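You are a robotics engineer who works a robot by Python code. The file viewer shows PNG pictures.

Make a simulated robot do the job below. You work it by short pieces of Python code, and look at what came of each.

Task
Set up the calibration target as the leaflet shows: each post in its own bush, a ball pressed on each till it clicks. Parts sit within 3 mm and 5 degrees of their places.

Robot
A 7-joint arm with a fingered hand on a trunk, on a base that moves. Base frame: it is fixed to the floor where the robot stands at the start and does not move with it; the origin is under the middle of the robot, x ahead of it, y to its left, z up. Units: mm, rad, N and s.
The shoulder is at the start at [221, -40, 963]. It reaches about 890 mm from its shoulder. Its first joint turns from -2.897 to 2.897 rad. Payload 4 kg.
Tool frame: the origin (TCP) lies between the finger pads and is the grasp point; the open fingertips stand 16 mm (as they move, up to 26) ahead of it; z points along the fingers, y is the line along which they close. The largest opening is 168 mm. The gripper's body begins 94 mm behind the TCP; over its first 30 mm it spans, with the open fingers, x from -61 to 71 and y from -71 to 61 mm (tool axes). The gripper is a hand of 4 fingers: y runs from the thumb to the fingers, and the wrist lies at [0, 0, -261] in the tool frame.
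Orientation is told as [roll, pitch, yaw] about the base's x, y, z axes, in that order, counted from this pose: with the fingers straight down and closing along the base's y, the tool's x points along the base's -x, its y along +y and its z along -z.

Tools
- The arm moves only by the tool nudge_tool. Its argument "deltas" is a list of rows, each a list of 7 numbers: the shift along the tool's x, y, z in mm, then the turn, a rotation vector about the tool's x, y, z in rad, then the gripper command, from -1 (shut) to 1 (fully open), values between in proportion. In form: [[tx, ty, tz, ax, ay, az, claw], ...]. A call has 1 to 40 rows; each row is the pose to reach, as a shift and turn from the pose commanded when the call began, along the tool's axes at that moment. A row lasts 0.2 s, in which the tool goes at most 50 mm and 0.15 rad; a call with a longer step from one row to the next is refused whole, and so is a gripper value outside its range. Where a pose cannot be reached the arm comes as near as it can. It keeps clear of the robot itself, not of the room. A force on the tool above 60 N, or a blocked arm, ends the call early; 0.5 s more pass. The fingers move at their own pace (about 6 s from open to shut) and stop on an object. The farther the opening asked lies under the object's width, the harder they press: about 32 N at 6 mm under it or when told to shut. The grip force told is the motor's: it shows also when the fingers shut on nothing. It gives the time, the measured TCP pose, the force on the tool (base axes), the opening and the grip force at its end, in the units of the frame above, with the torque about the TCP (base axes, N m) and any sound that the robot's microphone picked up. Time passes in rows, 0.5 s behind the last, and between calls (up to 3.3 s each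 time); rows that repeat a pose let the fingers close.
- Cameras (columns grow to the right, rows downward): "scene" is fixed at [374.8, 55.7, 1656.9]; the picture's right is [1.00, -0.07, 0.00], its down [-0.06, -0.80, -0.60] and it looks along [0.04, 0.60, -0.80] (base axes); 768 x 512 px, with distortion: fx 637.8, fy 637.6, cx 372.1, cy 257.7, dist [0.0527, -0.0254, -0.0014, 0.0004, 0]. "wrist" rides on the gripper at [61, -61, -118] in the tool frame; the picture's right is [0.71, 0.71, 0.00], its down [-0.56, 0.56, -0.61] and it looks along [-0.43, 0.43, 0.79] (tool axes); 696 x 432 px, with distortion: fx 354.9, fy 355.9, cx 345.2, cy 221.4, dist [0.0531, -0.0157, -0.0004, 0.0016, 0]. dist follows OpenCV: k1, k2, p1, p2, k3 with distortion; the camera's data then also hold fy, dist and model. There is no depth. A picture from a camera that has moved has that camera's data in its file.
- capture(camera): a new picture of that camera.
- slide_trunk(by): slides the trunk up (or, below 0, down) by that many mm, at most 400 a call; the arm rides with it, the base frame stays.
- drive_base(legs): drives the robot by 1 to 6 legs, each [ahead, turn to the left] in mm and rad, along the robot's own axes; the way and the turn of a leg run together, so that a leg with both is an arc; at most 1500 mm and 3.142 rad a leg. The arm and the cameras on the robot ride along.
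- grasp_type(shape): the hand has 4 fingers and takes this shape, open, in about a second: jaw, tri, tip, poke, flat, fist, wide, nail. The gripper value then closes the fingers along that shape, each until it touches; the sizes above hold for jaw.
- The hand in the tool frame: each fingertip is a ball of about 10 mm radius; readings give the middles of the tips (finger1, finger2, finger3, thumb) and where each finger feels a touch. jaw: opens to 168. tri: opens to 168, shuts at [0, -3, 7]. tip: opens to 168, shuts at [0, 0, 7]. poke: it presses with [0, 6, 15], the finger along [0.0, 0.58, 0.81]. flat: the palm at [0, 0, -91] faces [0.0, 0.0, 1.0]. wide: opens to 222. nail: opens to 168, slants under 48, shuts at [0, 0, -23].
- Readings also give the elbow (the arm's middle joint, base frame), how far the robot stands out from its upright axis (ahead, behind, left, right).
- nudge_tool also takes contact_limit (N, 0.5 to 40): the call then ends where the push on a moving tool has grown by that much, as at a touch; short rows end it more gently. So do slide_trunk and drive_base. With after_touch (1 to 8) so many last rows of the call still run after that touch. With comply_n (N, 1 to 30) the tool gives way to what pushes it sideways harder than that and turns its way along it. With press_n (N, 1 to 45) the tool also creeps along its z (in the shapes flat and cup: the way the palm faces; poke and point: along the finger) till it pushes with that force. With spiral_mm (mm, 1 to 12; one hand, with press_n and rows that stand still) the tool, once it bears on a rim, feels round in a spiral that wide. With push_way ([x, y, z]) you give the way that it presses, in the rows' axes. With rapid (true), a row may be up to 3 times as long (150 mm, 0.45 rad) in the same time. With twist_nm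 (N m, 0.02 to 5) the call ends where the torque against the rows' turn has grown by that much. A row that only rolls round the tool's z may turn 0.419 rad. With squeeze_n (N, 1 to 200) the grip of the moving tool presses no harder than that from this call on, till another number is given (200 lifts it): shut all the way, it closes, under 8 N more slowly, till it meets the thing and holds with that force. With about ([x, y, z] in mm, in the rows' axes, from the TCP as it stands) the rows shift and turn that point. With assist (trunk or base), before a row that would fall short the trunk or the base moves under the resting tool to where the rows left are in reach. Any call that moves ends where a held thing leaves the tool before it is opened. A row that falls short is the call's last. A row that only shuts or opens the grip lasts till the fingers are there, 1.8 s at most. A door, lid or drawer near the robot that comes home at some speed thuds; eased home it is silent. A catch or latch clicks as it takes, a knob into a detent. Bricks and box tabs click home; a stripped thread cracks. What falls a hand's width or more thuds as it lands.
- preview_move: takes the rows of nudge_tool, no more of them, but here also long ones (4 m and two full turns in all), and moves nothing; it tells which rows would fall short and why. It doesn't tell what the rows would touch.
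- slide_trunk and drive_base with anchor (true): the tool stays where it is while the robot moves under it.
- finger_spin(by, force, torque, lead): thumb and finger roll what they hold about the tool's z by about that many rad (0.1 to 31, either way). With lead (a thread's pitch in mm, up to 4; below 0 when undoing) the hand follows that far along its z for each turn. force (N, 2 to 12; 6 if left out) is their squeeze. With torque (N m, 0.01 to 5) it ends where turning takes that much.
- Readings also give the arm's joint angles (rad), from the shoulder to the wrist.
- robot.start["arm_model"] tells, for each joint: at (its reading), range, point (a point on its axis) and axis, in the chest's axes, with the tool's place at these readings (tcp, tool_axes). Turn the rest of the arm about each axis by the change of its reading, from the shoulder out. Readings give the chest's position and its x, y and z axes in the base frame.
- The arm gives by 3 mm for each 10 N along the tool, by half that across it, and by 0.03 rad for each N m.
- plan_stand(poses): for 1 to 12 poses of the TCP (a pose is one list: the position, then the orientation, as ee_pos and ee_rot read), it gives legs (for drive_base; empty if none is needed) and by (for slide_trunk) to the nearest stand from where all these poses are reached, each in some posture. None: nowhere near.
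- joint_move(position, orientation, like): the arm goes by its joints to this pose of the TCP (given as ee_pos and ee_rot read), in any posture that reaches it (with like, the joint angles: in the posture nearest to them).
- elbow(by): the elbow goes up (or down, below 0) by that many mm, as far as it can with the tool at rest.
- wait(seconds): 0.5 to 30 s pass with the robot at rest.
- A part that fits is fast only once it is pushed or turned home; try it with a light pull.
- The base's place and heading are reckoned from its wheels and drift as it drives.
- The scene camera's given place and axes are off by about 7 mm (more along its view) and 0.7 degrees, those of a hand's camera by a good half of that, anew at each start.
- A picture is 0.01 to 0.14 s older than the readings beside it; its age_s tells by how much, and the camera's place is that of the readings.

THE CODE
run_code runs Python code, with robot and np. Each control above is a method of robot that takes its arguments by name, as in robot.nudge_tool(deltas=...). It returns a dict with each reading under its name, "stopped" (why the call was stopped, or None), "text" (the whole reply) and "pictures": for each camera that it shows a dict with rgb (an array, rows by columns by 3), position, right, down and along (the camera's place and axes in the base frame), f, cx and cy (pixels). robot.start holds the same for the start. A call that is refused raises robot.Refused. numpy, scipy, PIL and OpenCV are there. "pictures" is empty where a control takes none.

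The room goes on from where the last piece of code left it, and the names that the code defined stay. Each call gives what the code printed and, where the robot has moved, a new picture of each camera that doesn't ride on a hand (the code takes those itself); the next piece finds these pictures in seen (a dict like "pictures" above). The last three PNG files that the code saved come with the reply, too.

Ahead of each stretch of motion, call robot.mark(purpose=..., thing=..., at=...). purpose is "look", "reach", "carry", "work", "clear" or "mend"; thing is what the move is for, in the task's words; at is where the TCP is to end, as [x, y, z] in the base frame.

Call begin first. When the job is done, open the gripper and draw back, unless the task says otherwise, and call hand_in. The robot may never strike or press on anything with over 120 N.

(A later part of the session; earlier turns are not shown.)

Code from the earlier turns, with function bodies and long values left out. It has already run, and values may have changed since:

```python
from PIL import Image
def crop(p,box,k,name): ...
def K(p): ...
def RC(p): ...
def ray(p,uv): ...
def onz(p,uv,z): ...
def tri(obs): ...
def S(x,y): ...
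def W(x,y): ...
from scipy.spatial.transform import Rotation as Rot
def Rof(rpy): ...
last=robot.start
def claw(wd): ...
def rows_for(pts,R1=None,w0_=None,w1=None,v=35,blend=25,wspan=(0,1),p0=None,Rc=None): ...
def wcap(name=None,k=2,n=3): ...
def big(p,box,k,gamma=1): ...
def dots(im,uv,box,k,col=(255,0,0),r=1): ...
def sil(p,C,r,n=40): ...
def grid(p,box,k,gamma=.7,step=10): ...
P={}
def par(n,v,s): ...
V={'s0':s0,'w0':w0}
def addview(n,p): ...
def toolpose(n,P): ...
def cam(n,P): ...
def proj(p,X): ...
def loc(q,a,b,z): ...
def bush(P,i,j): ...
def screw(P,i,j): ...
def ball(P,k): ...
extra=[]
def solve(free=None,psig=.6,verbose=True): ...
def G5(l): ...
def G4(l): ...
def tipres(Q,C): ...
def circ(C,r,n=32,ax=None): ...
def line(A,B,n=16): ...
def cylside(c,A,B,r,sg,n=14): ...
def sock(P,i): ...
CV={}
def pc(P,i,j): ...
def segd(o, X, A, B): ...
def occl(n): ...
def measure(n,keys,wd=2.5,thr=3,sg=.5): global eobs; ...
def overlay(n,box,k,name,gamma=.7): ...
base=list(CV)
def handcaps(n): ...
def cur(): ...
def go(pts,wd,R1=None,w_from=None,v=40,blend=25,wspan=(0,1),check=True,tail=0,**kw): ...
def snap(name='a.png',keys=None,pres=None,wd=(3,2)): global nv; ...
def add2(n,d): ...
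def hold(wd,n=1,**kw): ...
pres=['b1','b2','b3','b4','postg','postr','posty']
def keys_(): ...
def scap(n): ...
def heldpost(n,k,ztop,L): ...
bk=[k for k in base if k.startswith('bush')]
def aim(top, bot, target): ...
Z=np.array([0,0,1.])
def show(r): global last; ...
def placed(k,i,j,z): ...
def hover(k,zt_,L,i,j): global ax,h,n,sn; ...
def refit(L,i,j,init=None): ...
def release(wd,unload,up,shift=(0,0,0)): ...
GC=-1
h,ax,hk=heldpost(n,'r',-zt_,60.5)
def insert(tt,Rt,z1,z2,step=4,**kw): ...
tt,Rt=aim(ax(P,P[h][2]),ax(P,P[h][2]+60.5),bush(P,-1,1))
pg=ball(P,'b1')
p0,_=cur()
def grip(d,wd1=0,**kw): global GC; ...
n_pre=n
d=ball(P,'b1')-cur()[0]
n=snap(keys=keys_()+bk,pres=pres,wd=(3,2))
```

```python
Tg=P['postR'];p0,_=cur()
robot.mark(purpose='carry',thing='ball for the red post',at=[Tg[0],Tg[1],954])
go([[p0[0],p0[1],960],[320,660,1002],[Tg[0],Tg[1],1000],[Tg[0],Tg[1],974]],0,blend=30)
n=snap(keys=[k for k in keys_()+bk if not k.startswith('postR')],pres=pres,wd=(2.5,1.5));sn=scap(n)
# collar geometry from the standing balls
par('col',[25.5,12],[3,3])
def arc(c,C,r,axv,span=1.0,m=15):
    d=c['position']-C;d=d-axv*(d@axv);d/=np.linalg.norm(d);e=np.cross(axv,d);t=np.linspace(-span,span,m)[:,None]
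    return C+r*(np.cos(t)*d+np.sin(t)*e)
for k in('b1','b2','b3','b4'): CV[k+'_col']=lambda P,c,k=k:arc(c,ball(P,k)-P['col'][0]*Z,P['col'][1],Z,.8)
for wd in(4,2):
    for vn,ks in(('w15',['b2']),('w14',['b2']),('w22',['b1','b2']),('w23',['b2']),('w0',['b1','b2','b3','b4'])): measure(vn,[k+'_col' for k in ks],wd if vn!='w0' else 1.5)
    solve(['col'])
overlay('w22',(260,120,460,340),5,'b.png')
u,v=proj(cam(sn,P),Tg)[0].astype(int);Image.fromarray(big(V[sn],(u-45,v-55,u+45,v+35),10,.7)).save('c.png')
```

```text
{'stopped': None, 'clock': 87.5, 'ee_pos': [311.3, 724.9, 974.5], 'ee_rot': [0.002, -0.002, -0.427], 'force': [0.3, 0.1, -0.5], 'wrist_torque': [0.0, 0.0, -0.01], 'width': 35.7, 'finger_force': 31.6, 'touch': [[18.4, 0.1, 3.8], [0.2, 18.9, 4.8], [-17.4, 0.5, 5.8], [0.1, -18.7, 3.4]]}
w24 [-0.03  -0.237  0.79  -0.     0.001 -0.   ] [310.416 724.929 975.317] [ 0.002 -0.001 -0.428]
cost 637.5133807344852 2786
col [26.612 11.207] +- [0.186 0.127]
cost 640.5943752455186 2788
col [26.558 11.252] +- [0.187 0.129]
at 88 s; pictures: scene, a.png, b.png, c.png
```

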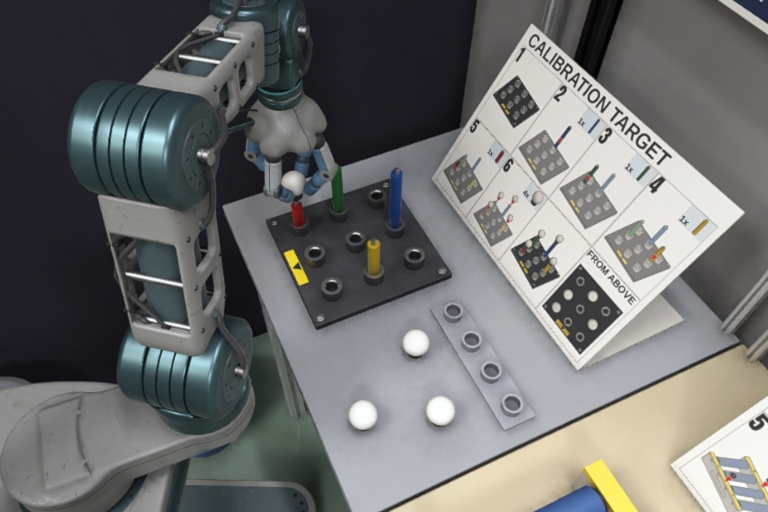

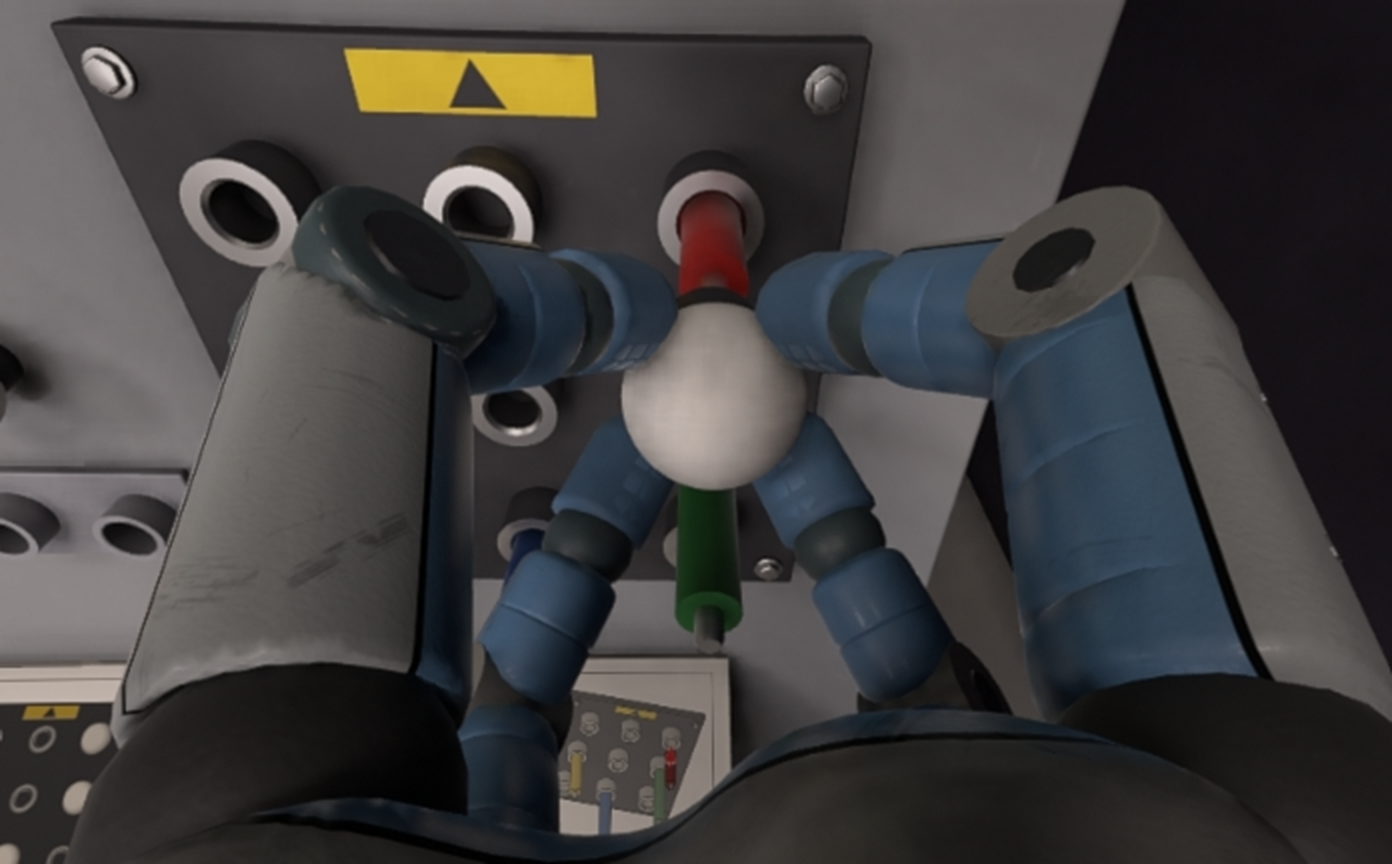

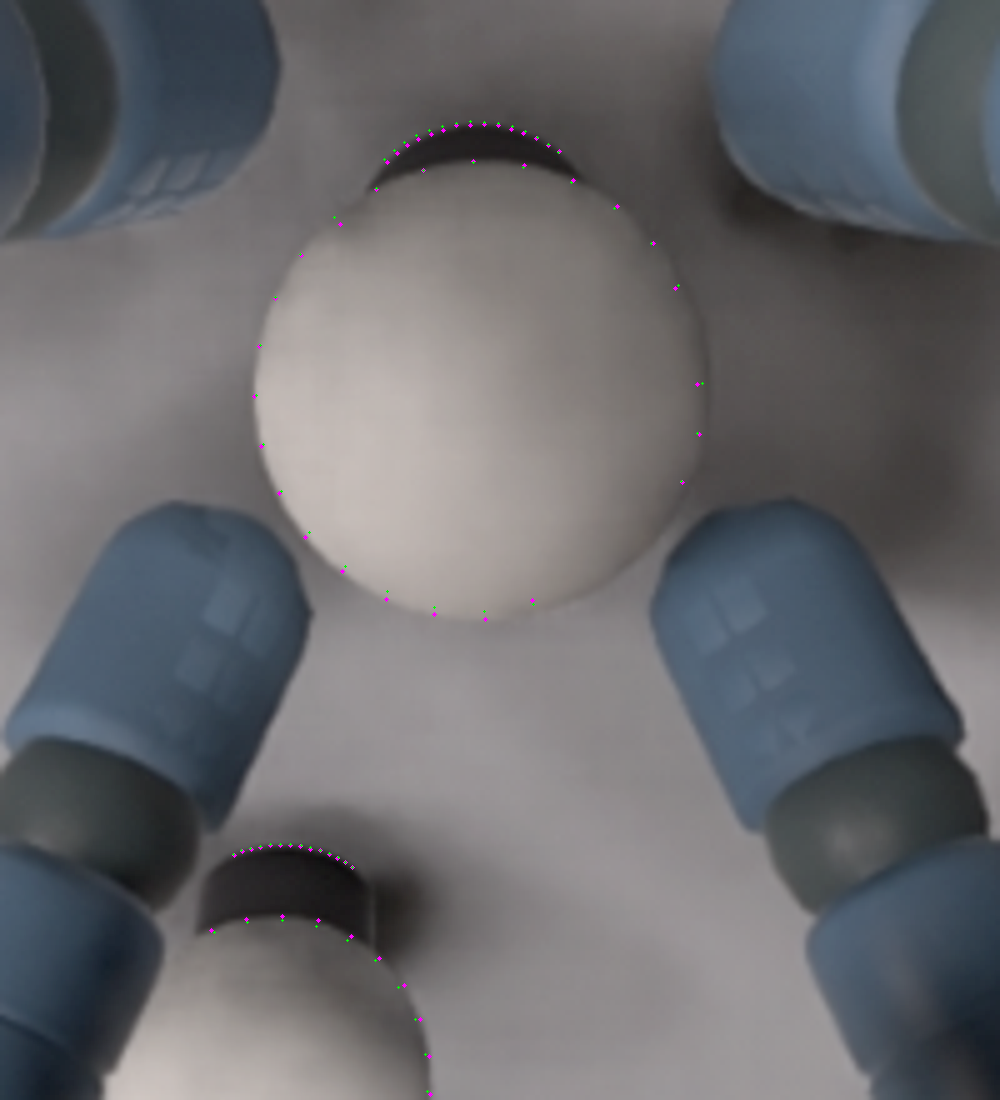

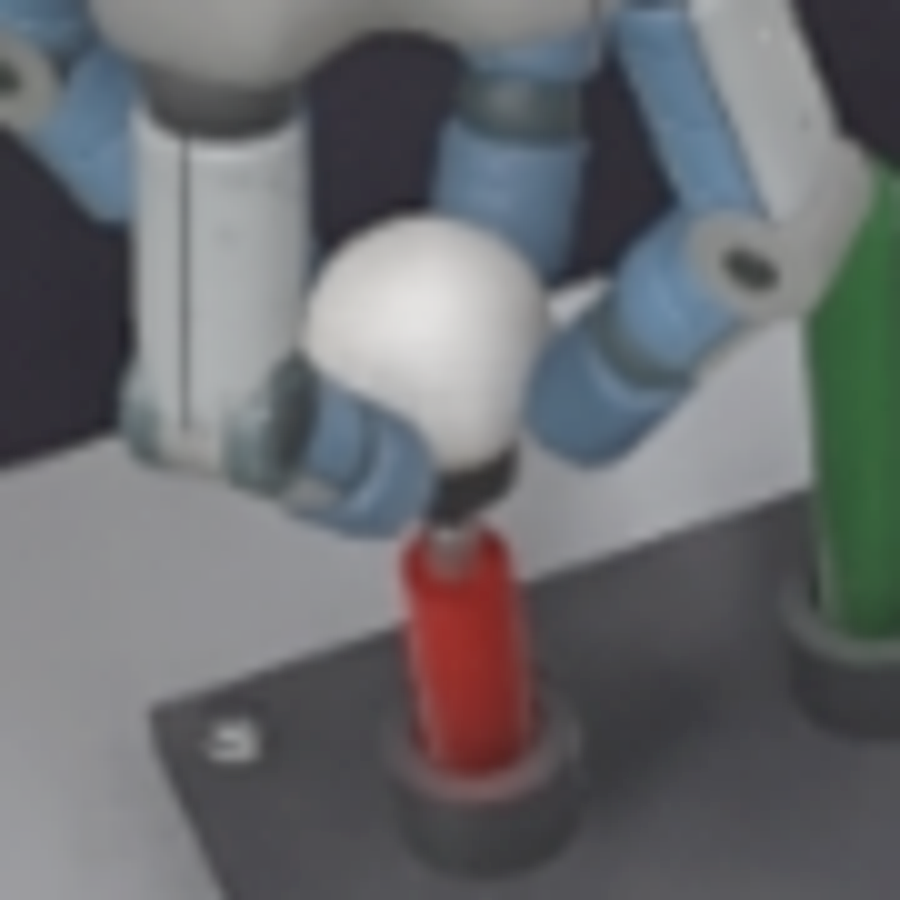

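```python
def heldball(n,sn,K_):
    h='hb'+n;par(h,[0,0,6.3,0,0],[.7,.7,1,.04,.04])
    def bx(P,z):
        q=P[h];t,Rm=toolpose(n,P);return t+Rm@(q[:3]+z*np.array([q[3],q[4],1]))
    CV[h]=lambda P,c:sil(c,bx(P,0),P['balld'][1]+.1,48)
    CV[h+'_col']=lambda P,c:arc(c,bx(P,P['col'][0]),P['col'][1],bx(P,0)-bx(P,1),.8)
    for wd in(5,2):
        V[n]['occ']=[(h,bx(P,0),bx(P,.01),21),(h,bx(P,20),bx(P,25),14)];V[sn]['occ']=handcaps(n)+V[n]['occ']
        measure(n,[h,h+'_col'],wd);measure(sn,[h],min(wd,2.5),sg=.7);measure(n,keys_()+bk,1.5);measure(sn,[K_+'_1',K_+'_-1'],1.5,sg=.7)
        solve([h,'e'+n,K_],verbose=wd==2)
    print('centre',bx(P,0),'mouth',bx(P,P['col'][0]),'post',P[K_])
    u,v=proj(cam(sn,P),P[K_])[0].astype(int)
    overlay(n,(280,60,440,270),5,'b.png');overlay(sn,(u-40,v-50,u+40,v+35),10,'c.png')
    return bx
bx=heldball(n,sn,'postR')
```

```text
cost 659.5553777883695 2918
hbw24 [ 0.133 -0.686  4.183  0.008 -0.007] +- [0.119 0.128 0.205 0.007 0.008]
ew24 [ 0.017 -0.203  0.703 -0.     0.    -0.001] +- [0.124 0.092 0.157 0.001 0.001 0.001]
postR [308.707 725.106 921.235] +- [0.177 0.107 0.285]
centre [310.066 724.4   971.046] mouth [309.857 724.359 944.488] post [308.707 725.106 921.235]
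at 88 s; pictures: b.png, c.png
```

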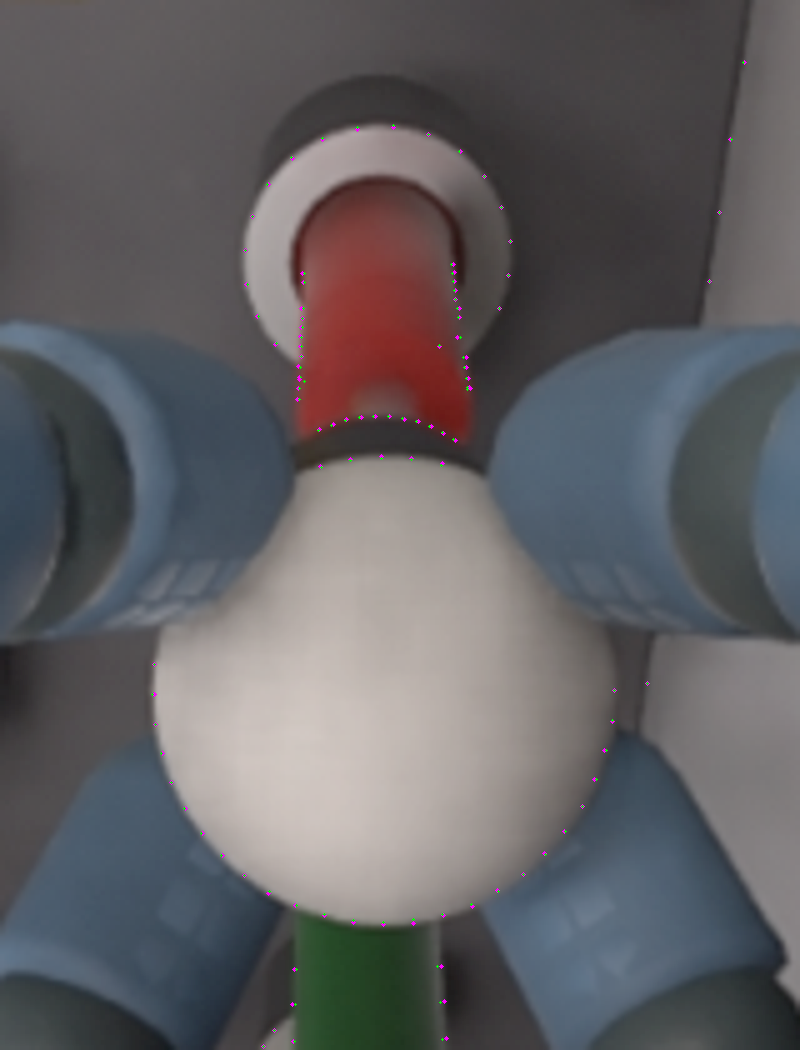

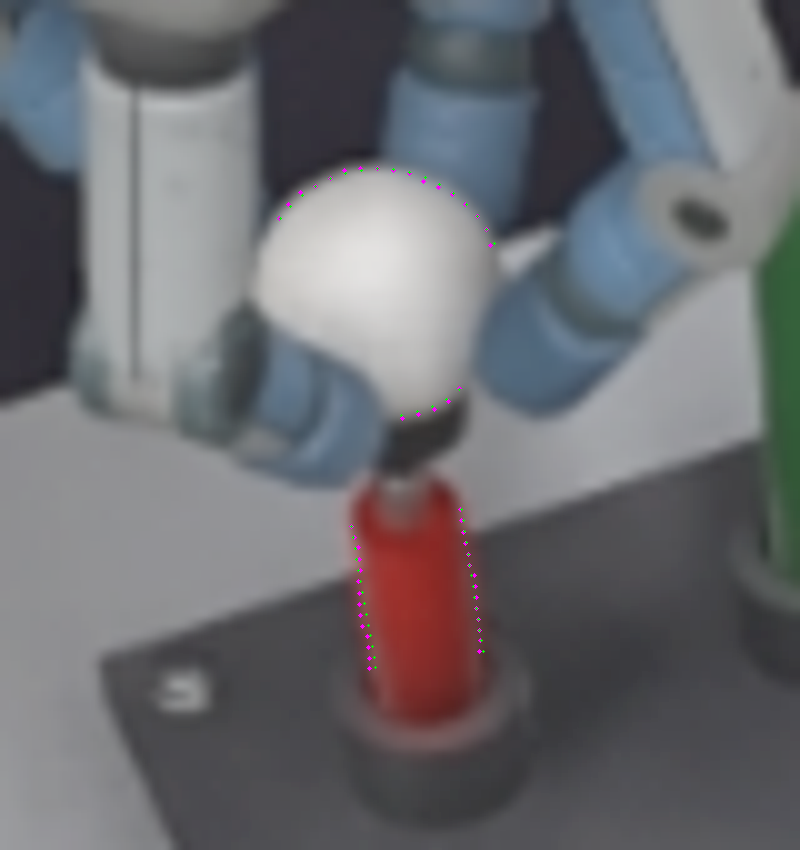

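```python
tt,Rt=aim(bx(P,0),bx(P,P['col'][0]),P['postR'])
r=insert(tt,Rt,14,-3,step=2.5,contact_limit=6);print(r['text'])
n=snap(keys=[k for k in keys_()+bk if not k.startswith('postR')],pres=pres,wd=(2.5,1.5));print(cur()[0]-tt)
```

```text
{'stopped': "stopped in row 10: the force on the tool changed by as much as was asked; the commanded pose now lies on the row's line, as far along as the tool got", 'clock': 90.2, 'ee_pos': [308.8, 726.6, 952.6], 'ee_rot': [0.004, -0.007, -0.429], 'force': [-0.3, -0.5, 0.8], 'wrist_torque': [0.03, 0.0, -0.04], 'width': 36.0, 'finger_force': 32.0, 'touch': [[18.0, -0.6, 3.1], [-0.1, 17.8, 5.7], [-18.1, -0.3, 4.2], [-0.5, -18.4, 4.1]], 'heard': 'snap'}
depth -0.6169325018209975 aim [309.07  725.663 951.983]
clock: 90.2
ee_pos: [308.8, 726.6, 952.6]
ee_rot: [0.004, -0.007, -0.429]
force: [-0.3, -0.5, 0.8]
wrist_torque: [0.03, 0.0, -0.04]
width: 36.0
finger_force: 32.0
shape: jaw
fingertips: [[24.5, -0.1, 5.4], [0.5, 25.2, 6.1], [-23.8, 0.0, 5.2], [0.3, -25.7, 4.6]]
touch: [[18.0, -0.6, 3.1], [-0.1, 17.8, 5.7], [-18.1, -0.3, 4.2], [-0.5, -18.4, 4.1]]
joint angles: [1.162, -0.965, 0.136, 1.862, 0.023, 1.138, 0.094]
elbow: [220.3, 463.5, 1299.9]
joints allow a turn about the tool's z of: [3.142, -3.142]
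trunk travel left (down, up): [-528.0, 62.0]
robot x, y, heading: [29.4, 290.1, 1.452]
stands out: [539.0, 258.0, 267.0, 299.0]
chest position: [31.4, 288.4, 1044.9]
chest axes: [[0.1143, 0.9934, 0.0], [-0.9934, 0.1143, 0.0], [0.0, 0.0, 1.0]]
heard: snap
stopped in row 10: the force on the tool changed by as much as was asked; the commanded pose now lies on the row's line, as far along as the tool got
w25 [ 0.121 -0.398  0.251  0.001 -0.     0.   ] [308.886 726.165 952.92 ] [ 0.005 -0.008 -0.427]
[-0.184  0.502  0.937]
at 90 s; pictures: scene, a.png
```

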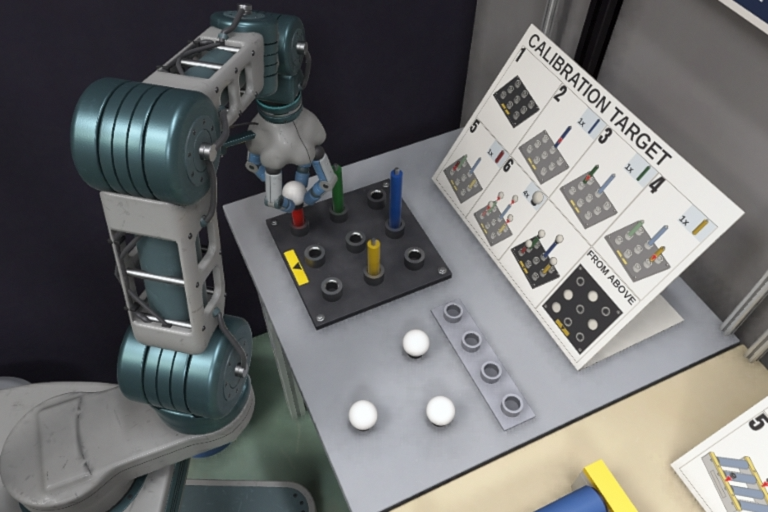

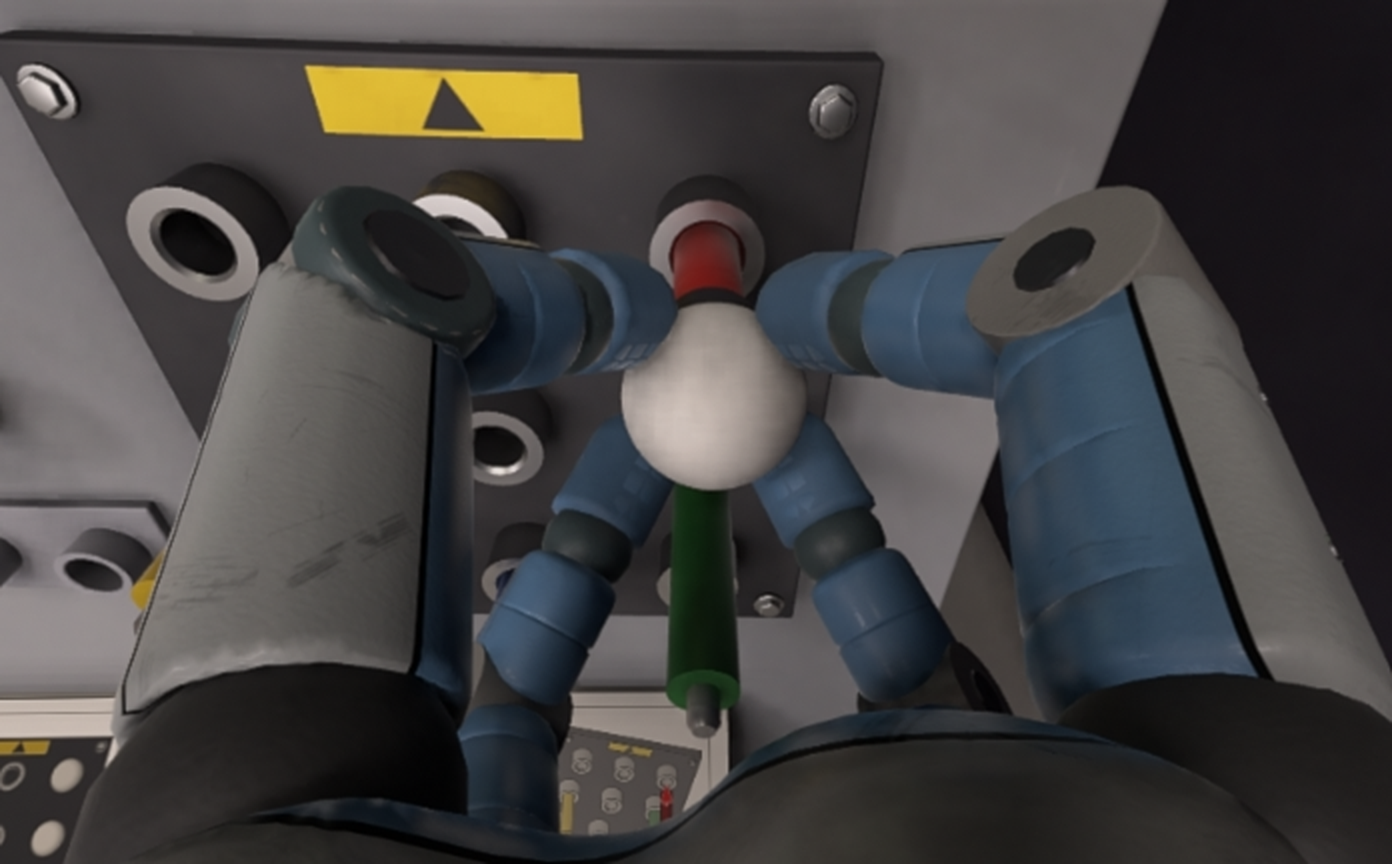

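```python
robot.mark(purpose='work',thing='ball on the red post',at=[309,726,952])
def zrows(zs,**kw):
    _,Rc=cur();r=robot.nudge_tool(deltas=[[*map(float,Rc.T@(z*Z)),0,0,0,GC] for z in zs],**kw);show(r);return r
zrows([-2,-4.5,-4.5])
zrows([4.5])
zrows([2,5,8,10],contact_limit=3)
n=snap(keys=[k for k in keys_()+bk if not k.startswith('postR')],pres=pres,wd=(2.5,1.5));sn=scap(n)
u,v=proj(cam(sn,P),P['postR'])[0].astype(int)
Image.fromarray(np.hstack([big(V[sn],(u-35,v-50,u+35,v+35),10,.7),big(V[n],(300,70,410,240),5,.7)])).save('b.png')
```

```text
{'stopped': None, 'clock': 90.8, 'ee_pos': [308.9, 726.5, 952.3], 'ee_rot': [0.009, -0.009, -0.428], 'force': [-0.1, -0.1, 9.7], 'wrist_torque': [-0.01, 0.03, 0.0], 'width': 36.2, 'finger_force': 32.0, 'touch': [[18.4, -0.4, 3.7], [0.0, 18.3, 4.6], [-17.4, -0.5, 4.6], [0.0, -19.1, 4.4]]}
{'stopped': None, 'clock': 91.3, 'ee_pos': [308.8, 726.6, 952.6], 'ee_rot': [0.004, -0.007, -0.426], 'force': [0.3, -0.6, 0.9], 'wrist_torque': [0.05, -0.01, -0.02], 'width': 36.3, 'finger_force': 32.0, 'touch': [[18.2, 0.5, 4.2], [0.1, 18.6, 5.4], [-18.1, 0.0, 3.2], [-0.1, -18.9, 3.9]]}
{'stopped': None, 'clock': 92.4, 'ee_pos': [306.8, 727.2, 961.7], 'ee_rot': [0.004, -0.009, -0.426], 'force': [-0.2, 0.1, -1.3], 'wrist_torque': [0.0, 0.01, 0.02], 'width': 36.3, 'finger_force': 32.1, 'touch': [[17.8, -0.1, 3.3], [0.4, 18.8, 5.2], [-18.1, 0.2, 4.4], [-0.1, -19.5, 4.0]]}
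w26 [ 0.934 -0.301 -0.535  0.     0.     0.   ] [308.145 726.415 961.553] [ 0.005 -0.009 -0.427]
at 92 s; pictures: scene, a.png, b.png
```

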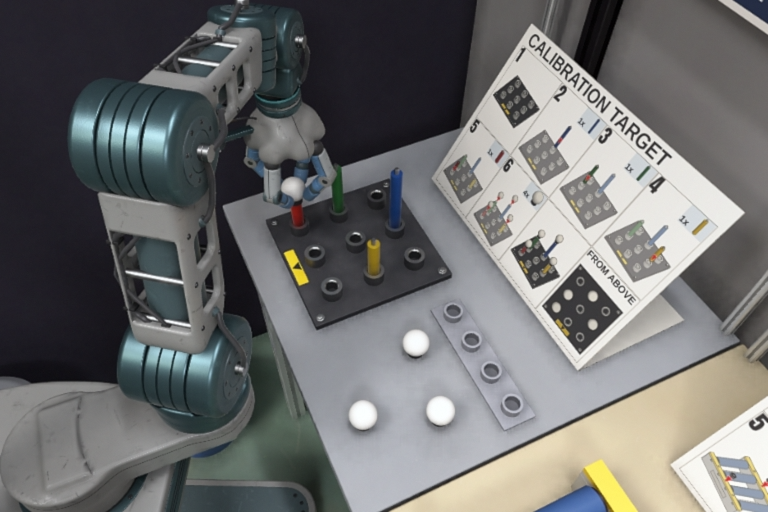

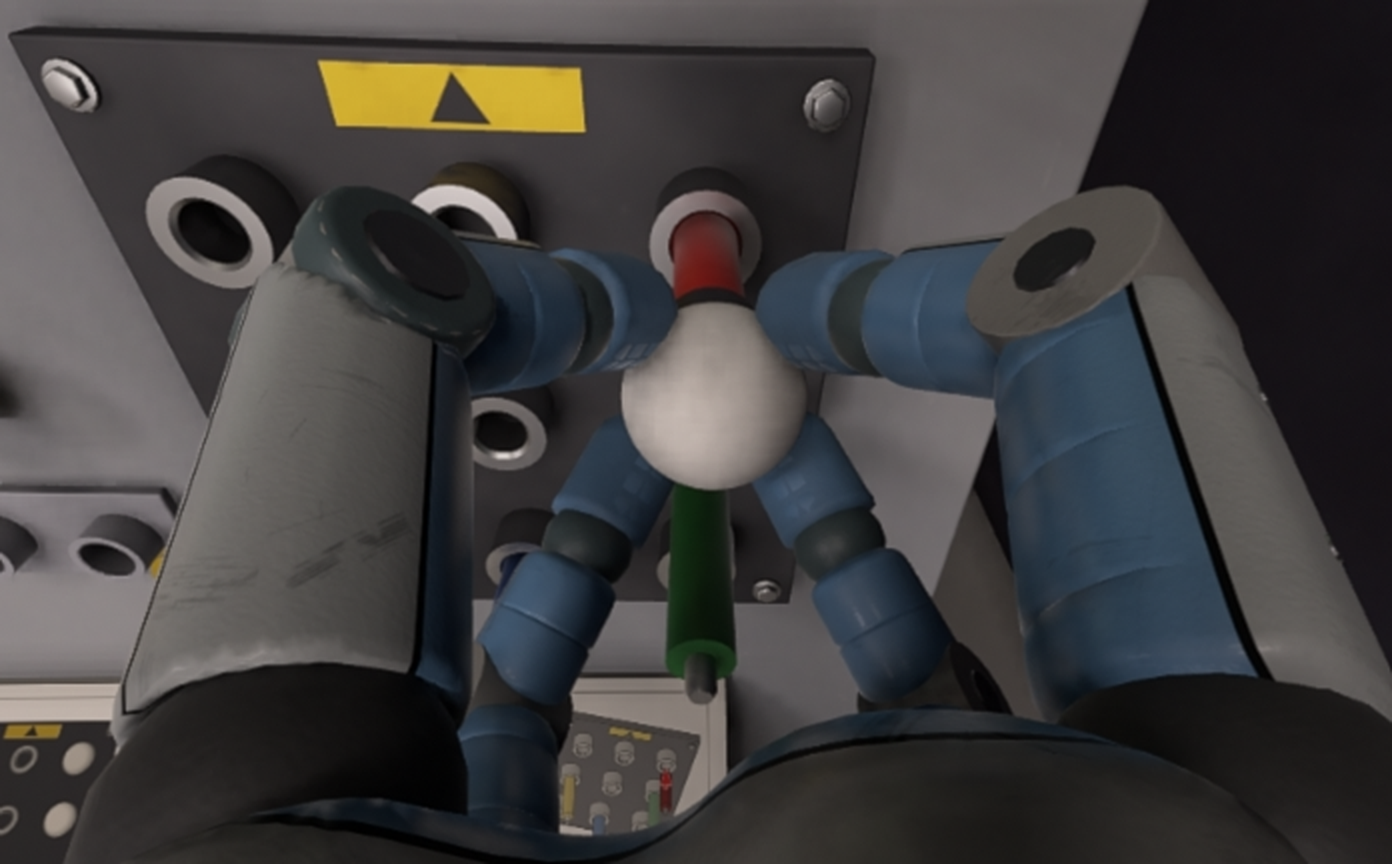

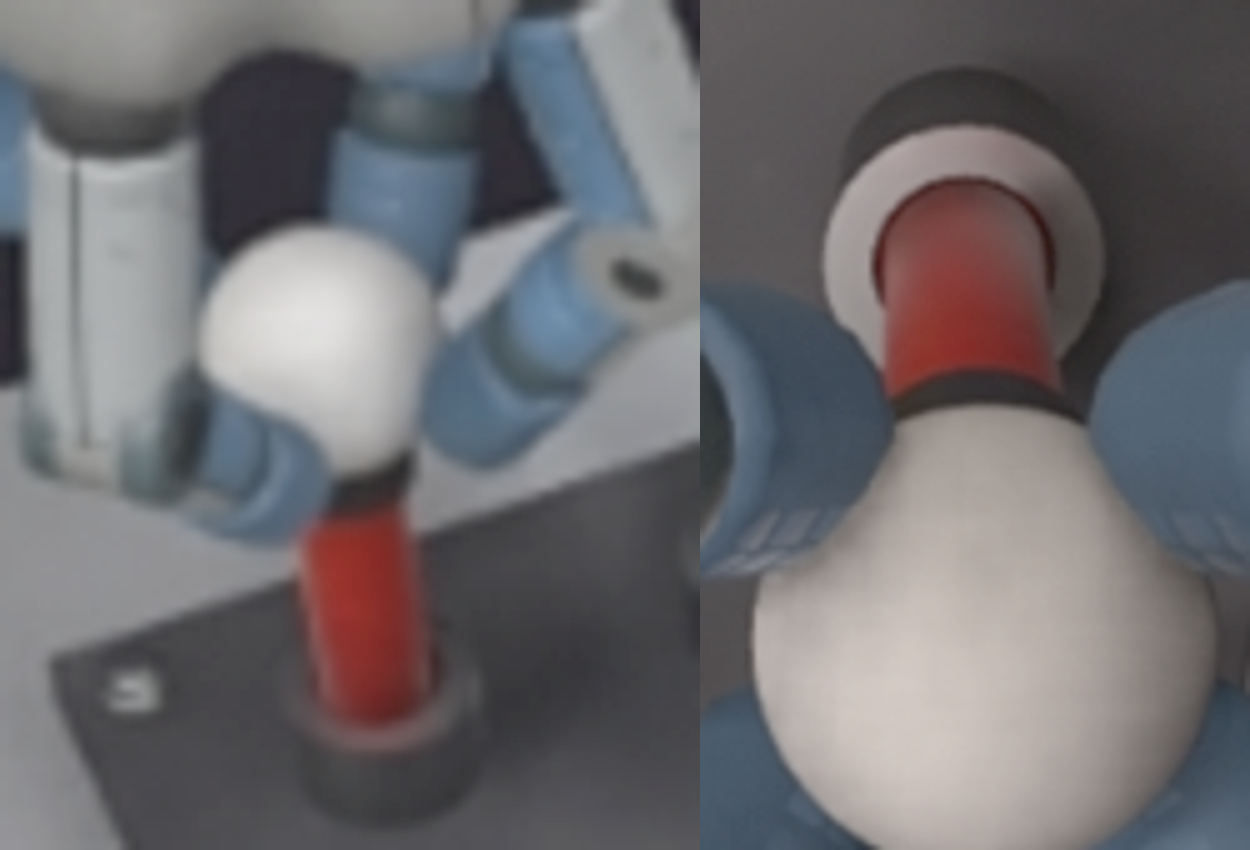

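```python
r=zrows([-4,-8,-11,-14],contact_limit=10)
assert r['ee_pos'][2]<954
robot.mark(purpose='clear',thing='ball on the red post',at=[309,725,1000])
release(54,0,48)
def seated(k):
    kk='b'+k;q=P['post'+k];par(kk,q+P['col'][0]*Z,3);CV[kk]=lambda P,c:sil(c,P[kk],P['balld'][1],36);base.append(kk);pres.append(kk);base.remove('post'+k+'_top')
def ball(P,k): return np.r_[P[k],P['balld'][0]] if len(P[k])==2 else P[k]
seated('R')
n=snap('b.png',keys=keys_()+bk,pres=pres,wd=(2.5,1.5));solve(['e'+n,'bR','postG','postY','postB'])
pg=ball(P,'b2');p0,_=cur()
robot.mark(purpose='reach',thing='ball for the yellow post',at=[pg[0],pg[1],pg[2]+7])
go([[p0[0]+5,p0[1]-15,1012],[410,580,1005],[pg[0],pg[1],960],[pg[0],pg[1],pg[2]+8.5]],54,blend=30,v=38)
n=snap(keys=keys_()+bk,pres=pres,wd=(5,2));solve(['e'+n,'b2']);print(cur()[0]-ball(P,'b2'))
```

```text
{'stopped': "stopped in row 4: the force on the tool changed by as much as was asked; the commanded pose now lies on the row's line, as far along as the tool got", 'clock': 94.0, 'ee_pos': [309.4, 726.3, 952.1], 'ee_rot': [0.004, -0.007, -0.426], 'force': [0.4, 0.4, 0.4], 'wrist_torque': [0.01, -0.01, 0.01], 'width': 36.3, 'finger_force': 32.5, 'touch': [[17.9, 0.8, 3.7], [0.2, 17.1, 5.0], [-18.5, -0.7, 3.6], [0.2, -19.0, 3.7]]}
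{'stopped': None, 'clock': 96.1, 'ee_pos': [309.0, 727.0, 998.9], 'ee_rot': [0.002, 0.0, -0.428], 'force': [0.5, -0.4, -1.1], 'wrist_torque': [0.01, -0.03, 0.01], 'width': 54.7, 'finger_force': 0.0}
w27 [-0.163  0.293  0.229 -0.002 -0.002 -0.   ] [ 308.587  726.841 1000.199] [ 0.002 -0.002 -0.428]
cost 711.8302737930551 3252
ew27 [-0.229  0.186  0.547 -0.002 -0.001 -0.   ] +- [0.144 0.117 0.186 0.001 0.001 0.001]
bR [307.426 724.382 951.115] +- [0.23  0.15  0.466]
postG [374.895 748.94  970.663] +- [0.154 0.072 0.148]
postY [421.551 617.172 946.666] +- [0.331 0.169 0.221]
postB [463.28  706.904 996.274] +- [0.184 0.11  0.293]
{'stopped': None, 'clock': 99.6, 'ee_pos': [469.7, 489.1, 884.4], 'ee_rot': [0.001, 0.002, -0.427], 'force': [-0.3, 0.6, 0.2], 'wrist_torque': [0.01, -0.01, -0.05], 'width': 54.7, 'finger_force': 0.0}
w28 [-0.571 -0.032  0.328 -0.001 -0.    -0.001] [469.672 488.764 884.843] [-0.001  0.002 -0.427]
cost 737.952024609762 3280
ew28 [-0.703  0.063  0.41  -0.001 -0.    -0.001] +- [0.097 0.066 0.118 0.001 0.001 0.001]
b2 [470.922 488.768] +- [0.036 0.04 ]
[-1.382  0.09   9.448]
at 100 s; pictures: scene, b.png, a.png
```

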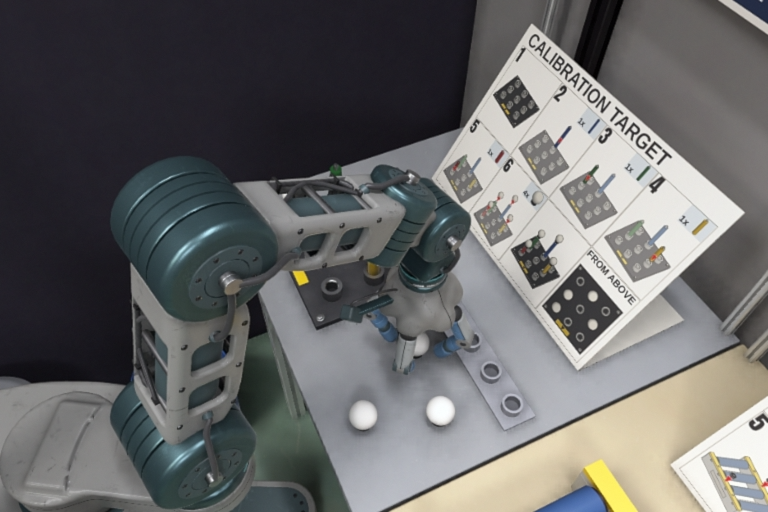

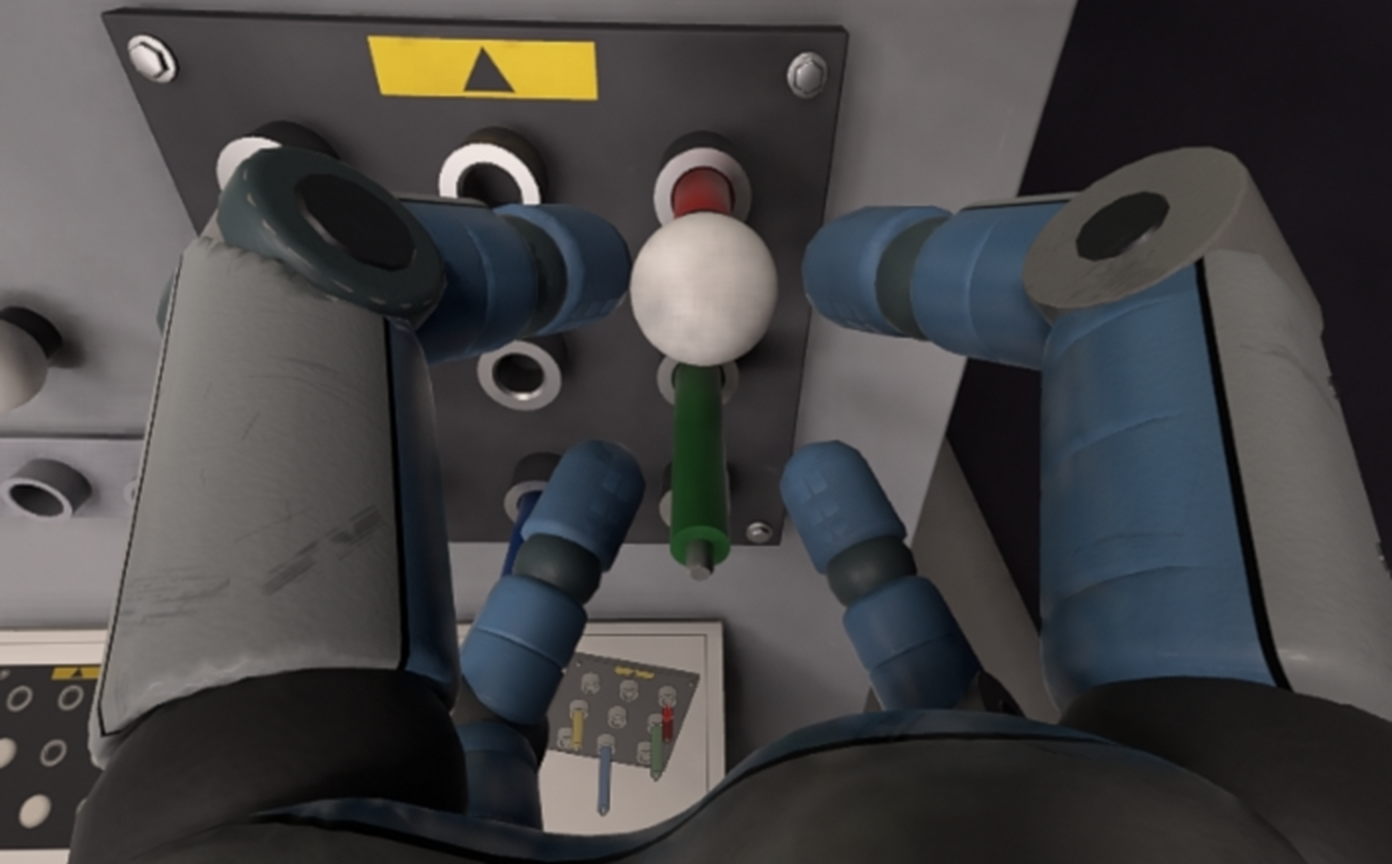

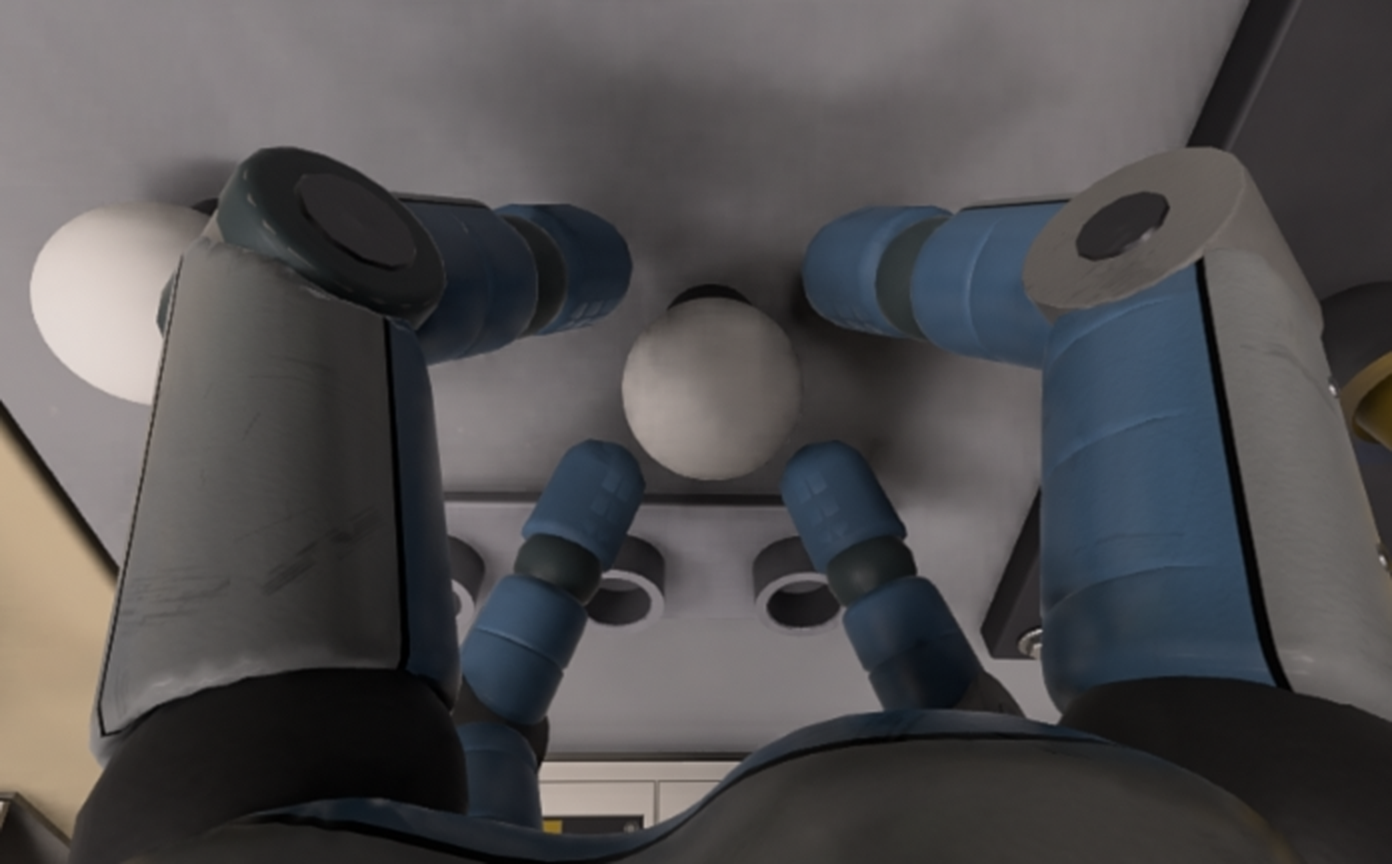

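```python
d=ball(P,'b2')+7.5*Z-cur()[0]
r=grip(d*.7)
assert 33<r['width']<39 and r['finger_force']>25
pres.remove('b2')
Tg=P['postY'];p0,_=cur()
robot.mark(purpose='carry',thing='ball for the yellow post',at=[Tg[0],Tg[1],Tg[2]+31])
go([[p0[0],p0[1],965],[440,565,1018],[Tg[0],Tg[1],1018],[Tg[0],Tg[1],Tg[2]+53]],0,blend=30)
n=snap(keys=[k for k in keys_()+bk if not k.startswith('postY')],pres=pres,wd=(2.5,1.5));sn=scap(n)
bx=heldball(n,sn,'postY')
```

```text
{'stopped': None, 'clock': 101.4, 'ee_pos': [471.3, 487.7, 882.4], 'ee_rot': [0.001, 0.002, -0.427], 'force': [-0.6, -0.2, 0.5], 'mean force': [0.01, -0.25, -0.1], 'wrist_torque': [0.01, 0.04, 0.02], 'width': 35.8, 'finger_force': 31.3, 'touch': [[18.8, 0.4, 4.6], [-0.4, 19.1, 4.8], [-18.6, 0.0, 5.4], [0.1, -18.6, 3.8]]}
[[25.7, 0.2, 6.2], [-0.5, 25.8, 6.0], [-24.0, 0.1, 6.0], [0.2, -23.6, 5.5]]
{'stopped': None, 'clock': 103.9, 'ee_pos': [421.6, 618.9, 998.6], 'ee_rot': [-0.001, 0.0, -0.428], 'force': [0.5, -0.2, -0.9], 'wrist_torque': [-0.02, 0.0, 0.0], 'width': 35.8, 'finger_force': 32.2, 'touch': [[19.7, -0.7, 5.0], [0.0, 18.6, 4.5], [-18.0, 0.0, 4.8], [-0.2, -18.0, 4.2]]}
w29 [ 0.396  0.107 -0.261 -0.001 -0.    -0.   ] [421.593 618.954 999.109] [-0.003 -0.001 -0.428]
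cost 766.5797629540816 3472
hbw29 [ 0.51   0.012  4.881  0.    -0.005] +- [0.132 0.152 0.236 0.007 0.009]
ew29 [ 0.423  0.17  -0.417 -0.001 -0.    -0.   ] +- [0.119 0.099 0.166 0.001 0.001 0.001]
postY [421.47  617.113 946.682] +- [0.179 0.109 0.204]
centre [421.161 619.226 994.07 ] mouth [421.104 619.036 967.512] post [421.47  617.113 946.682]
at 104 s; pictures: scene, a.png, b.png, c.png
```

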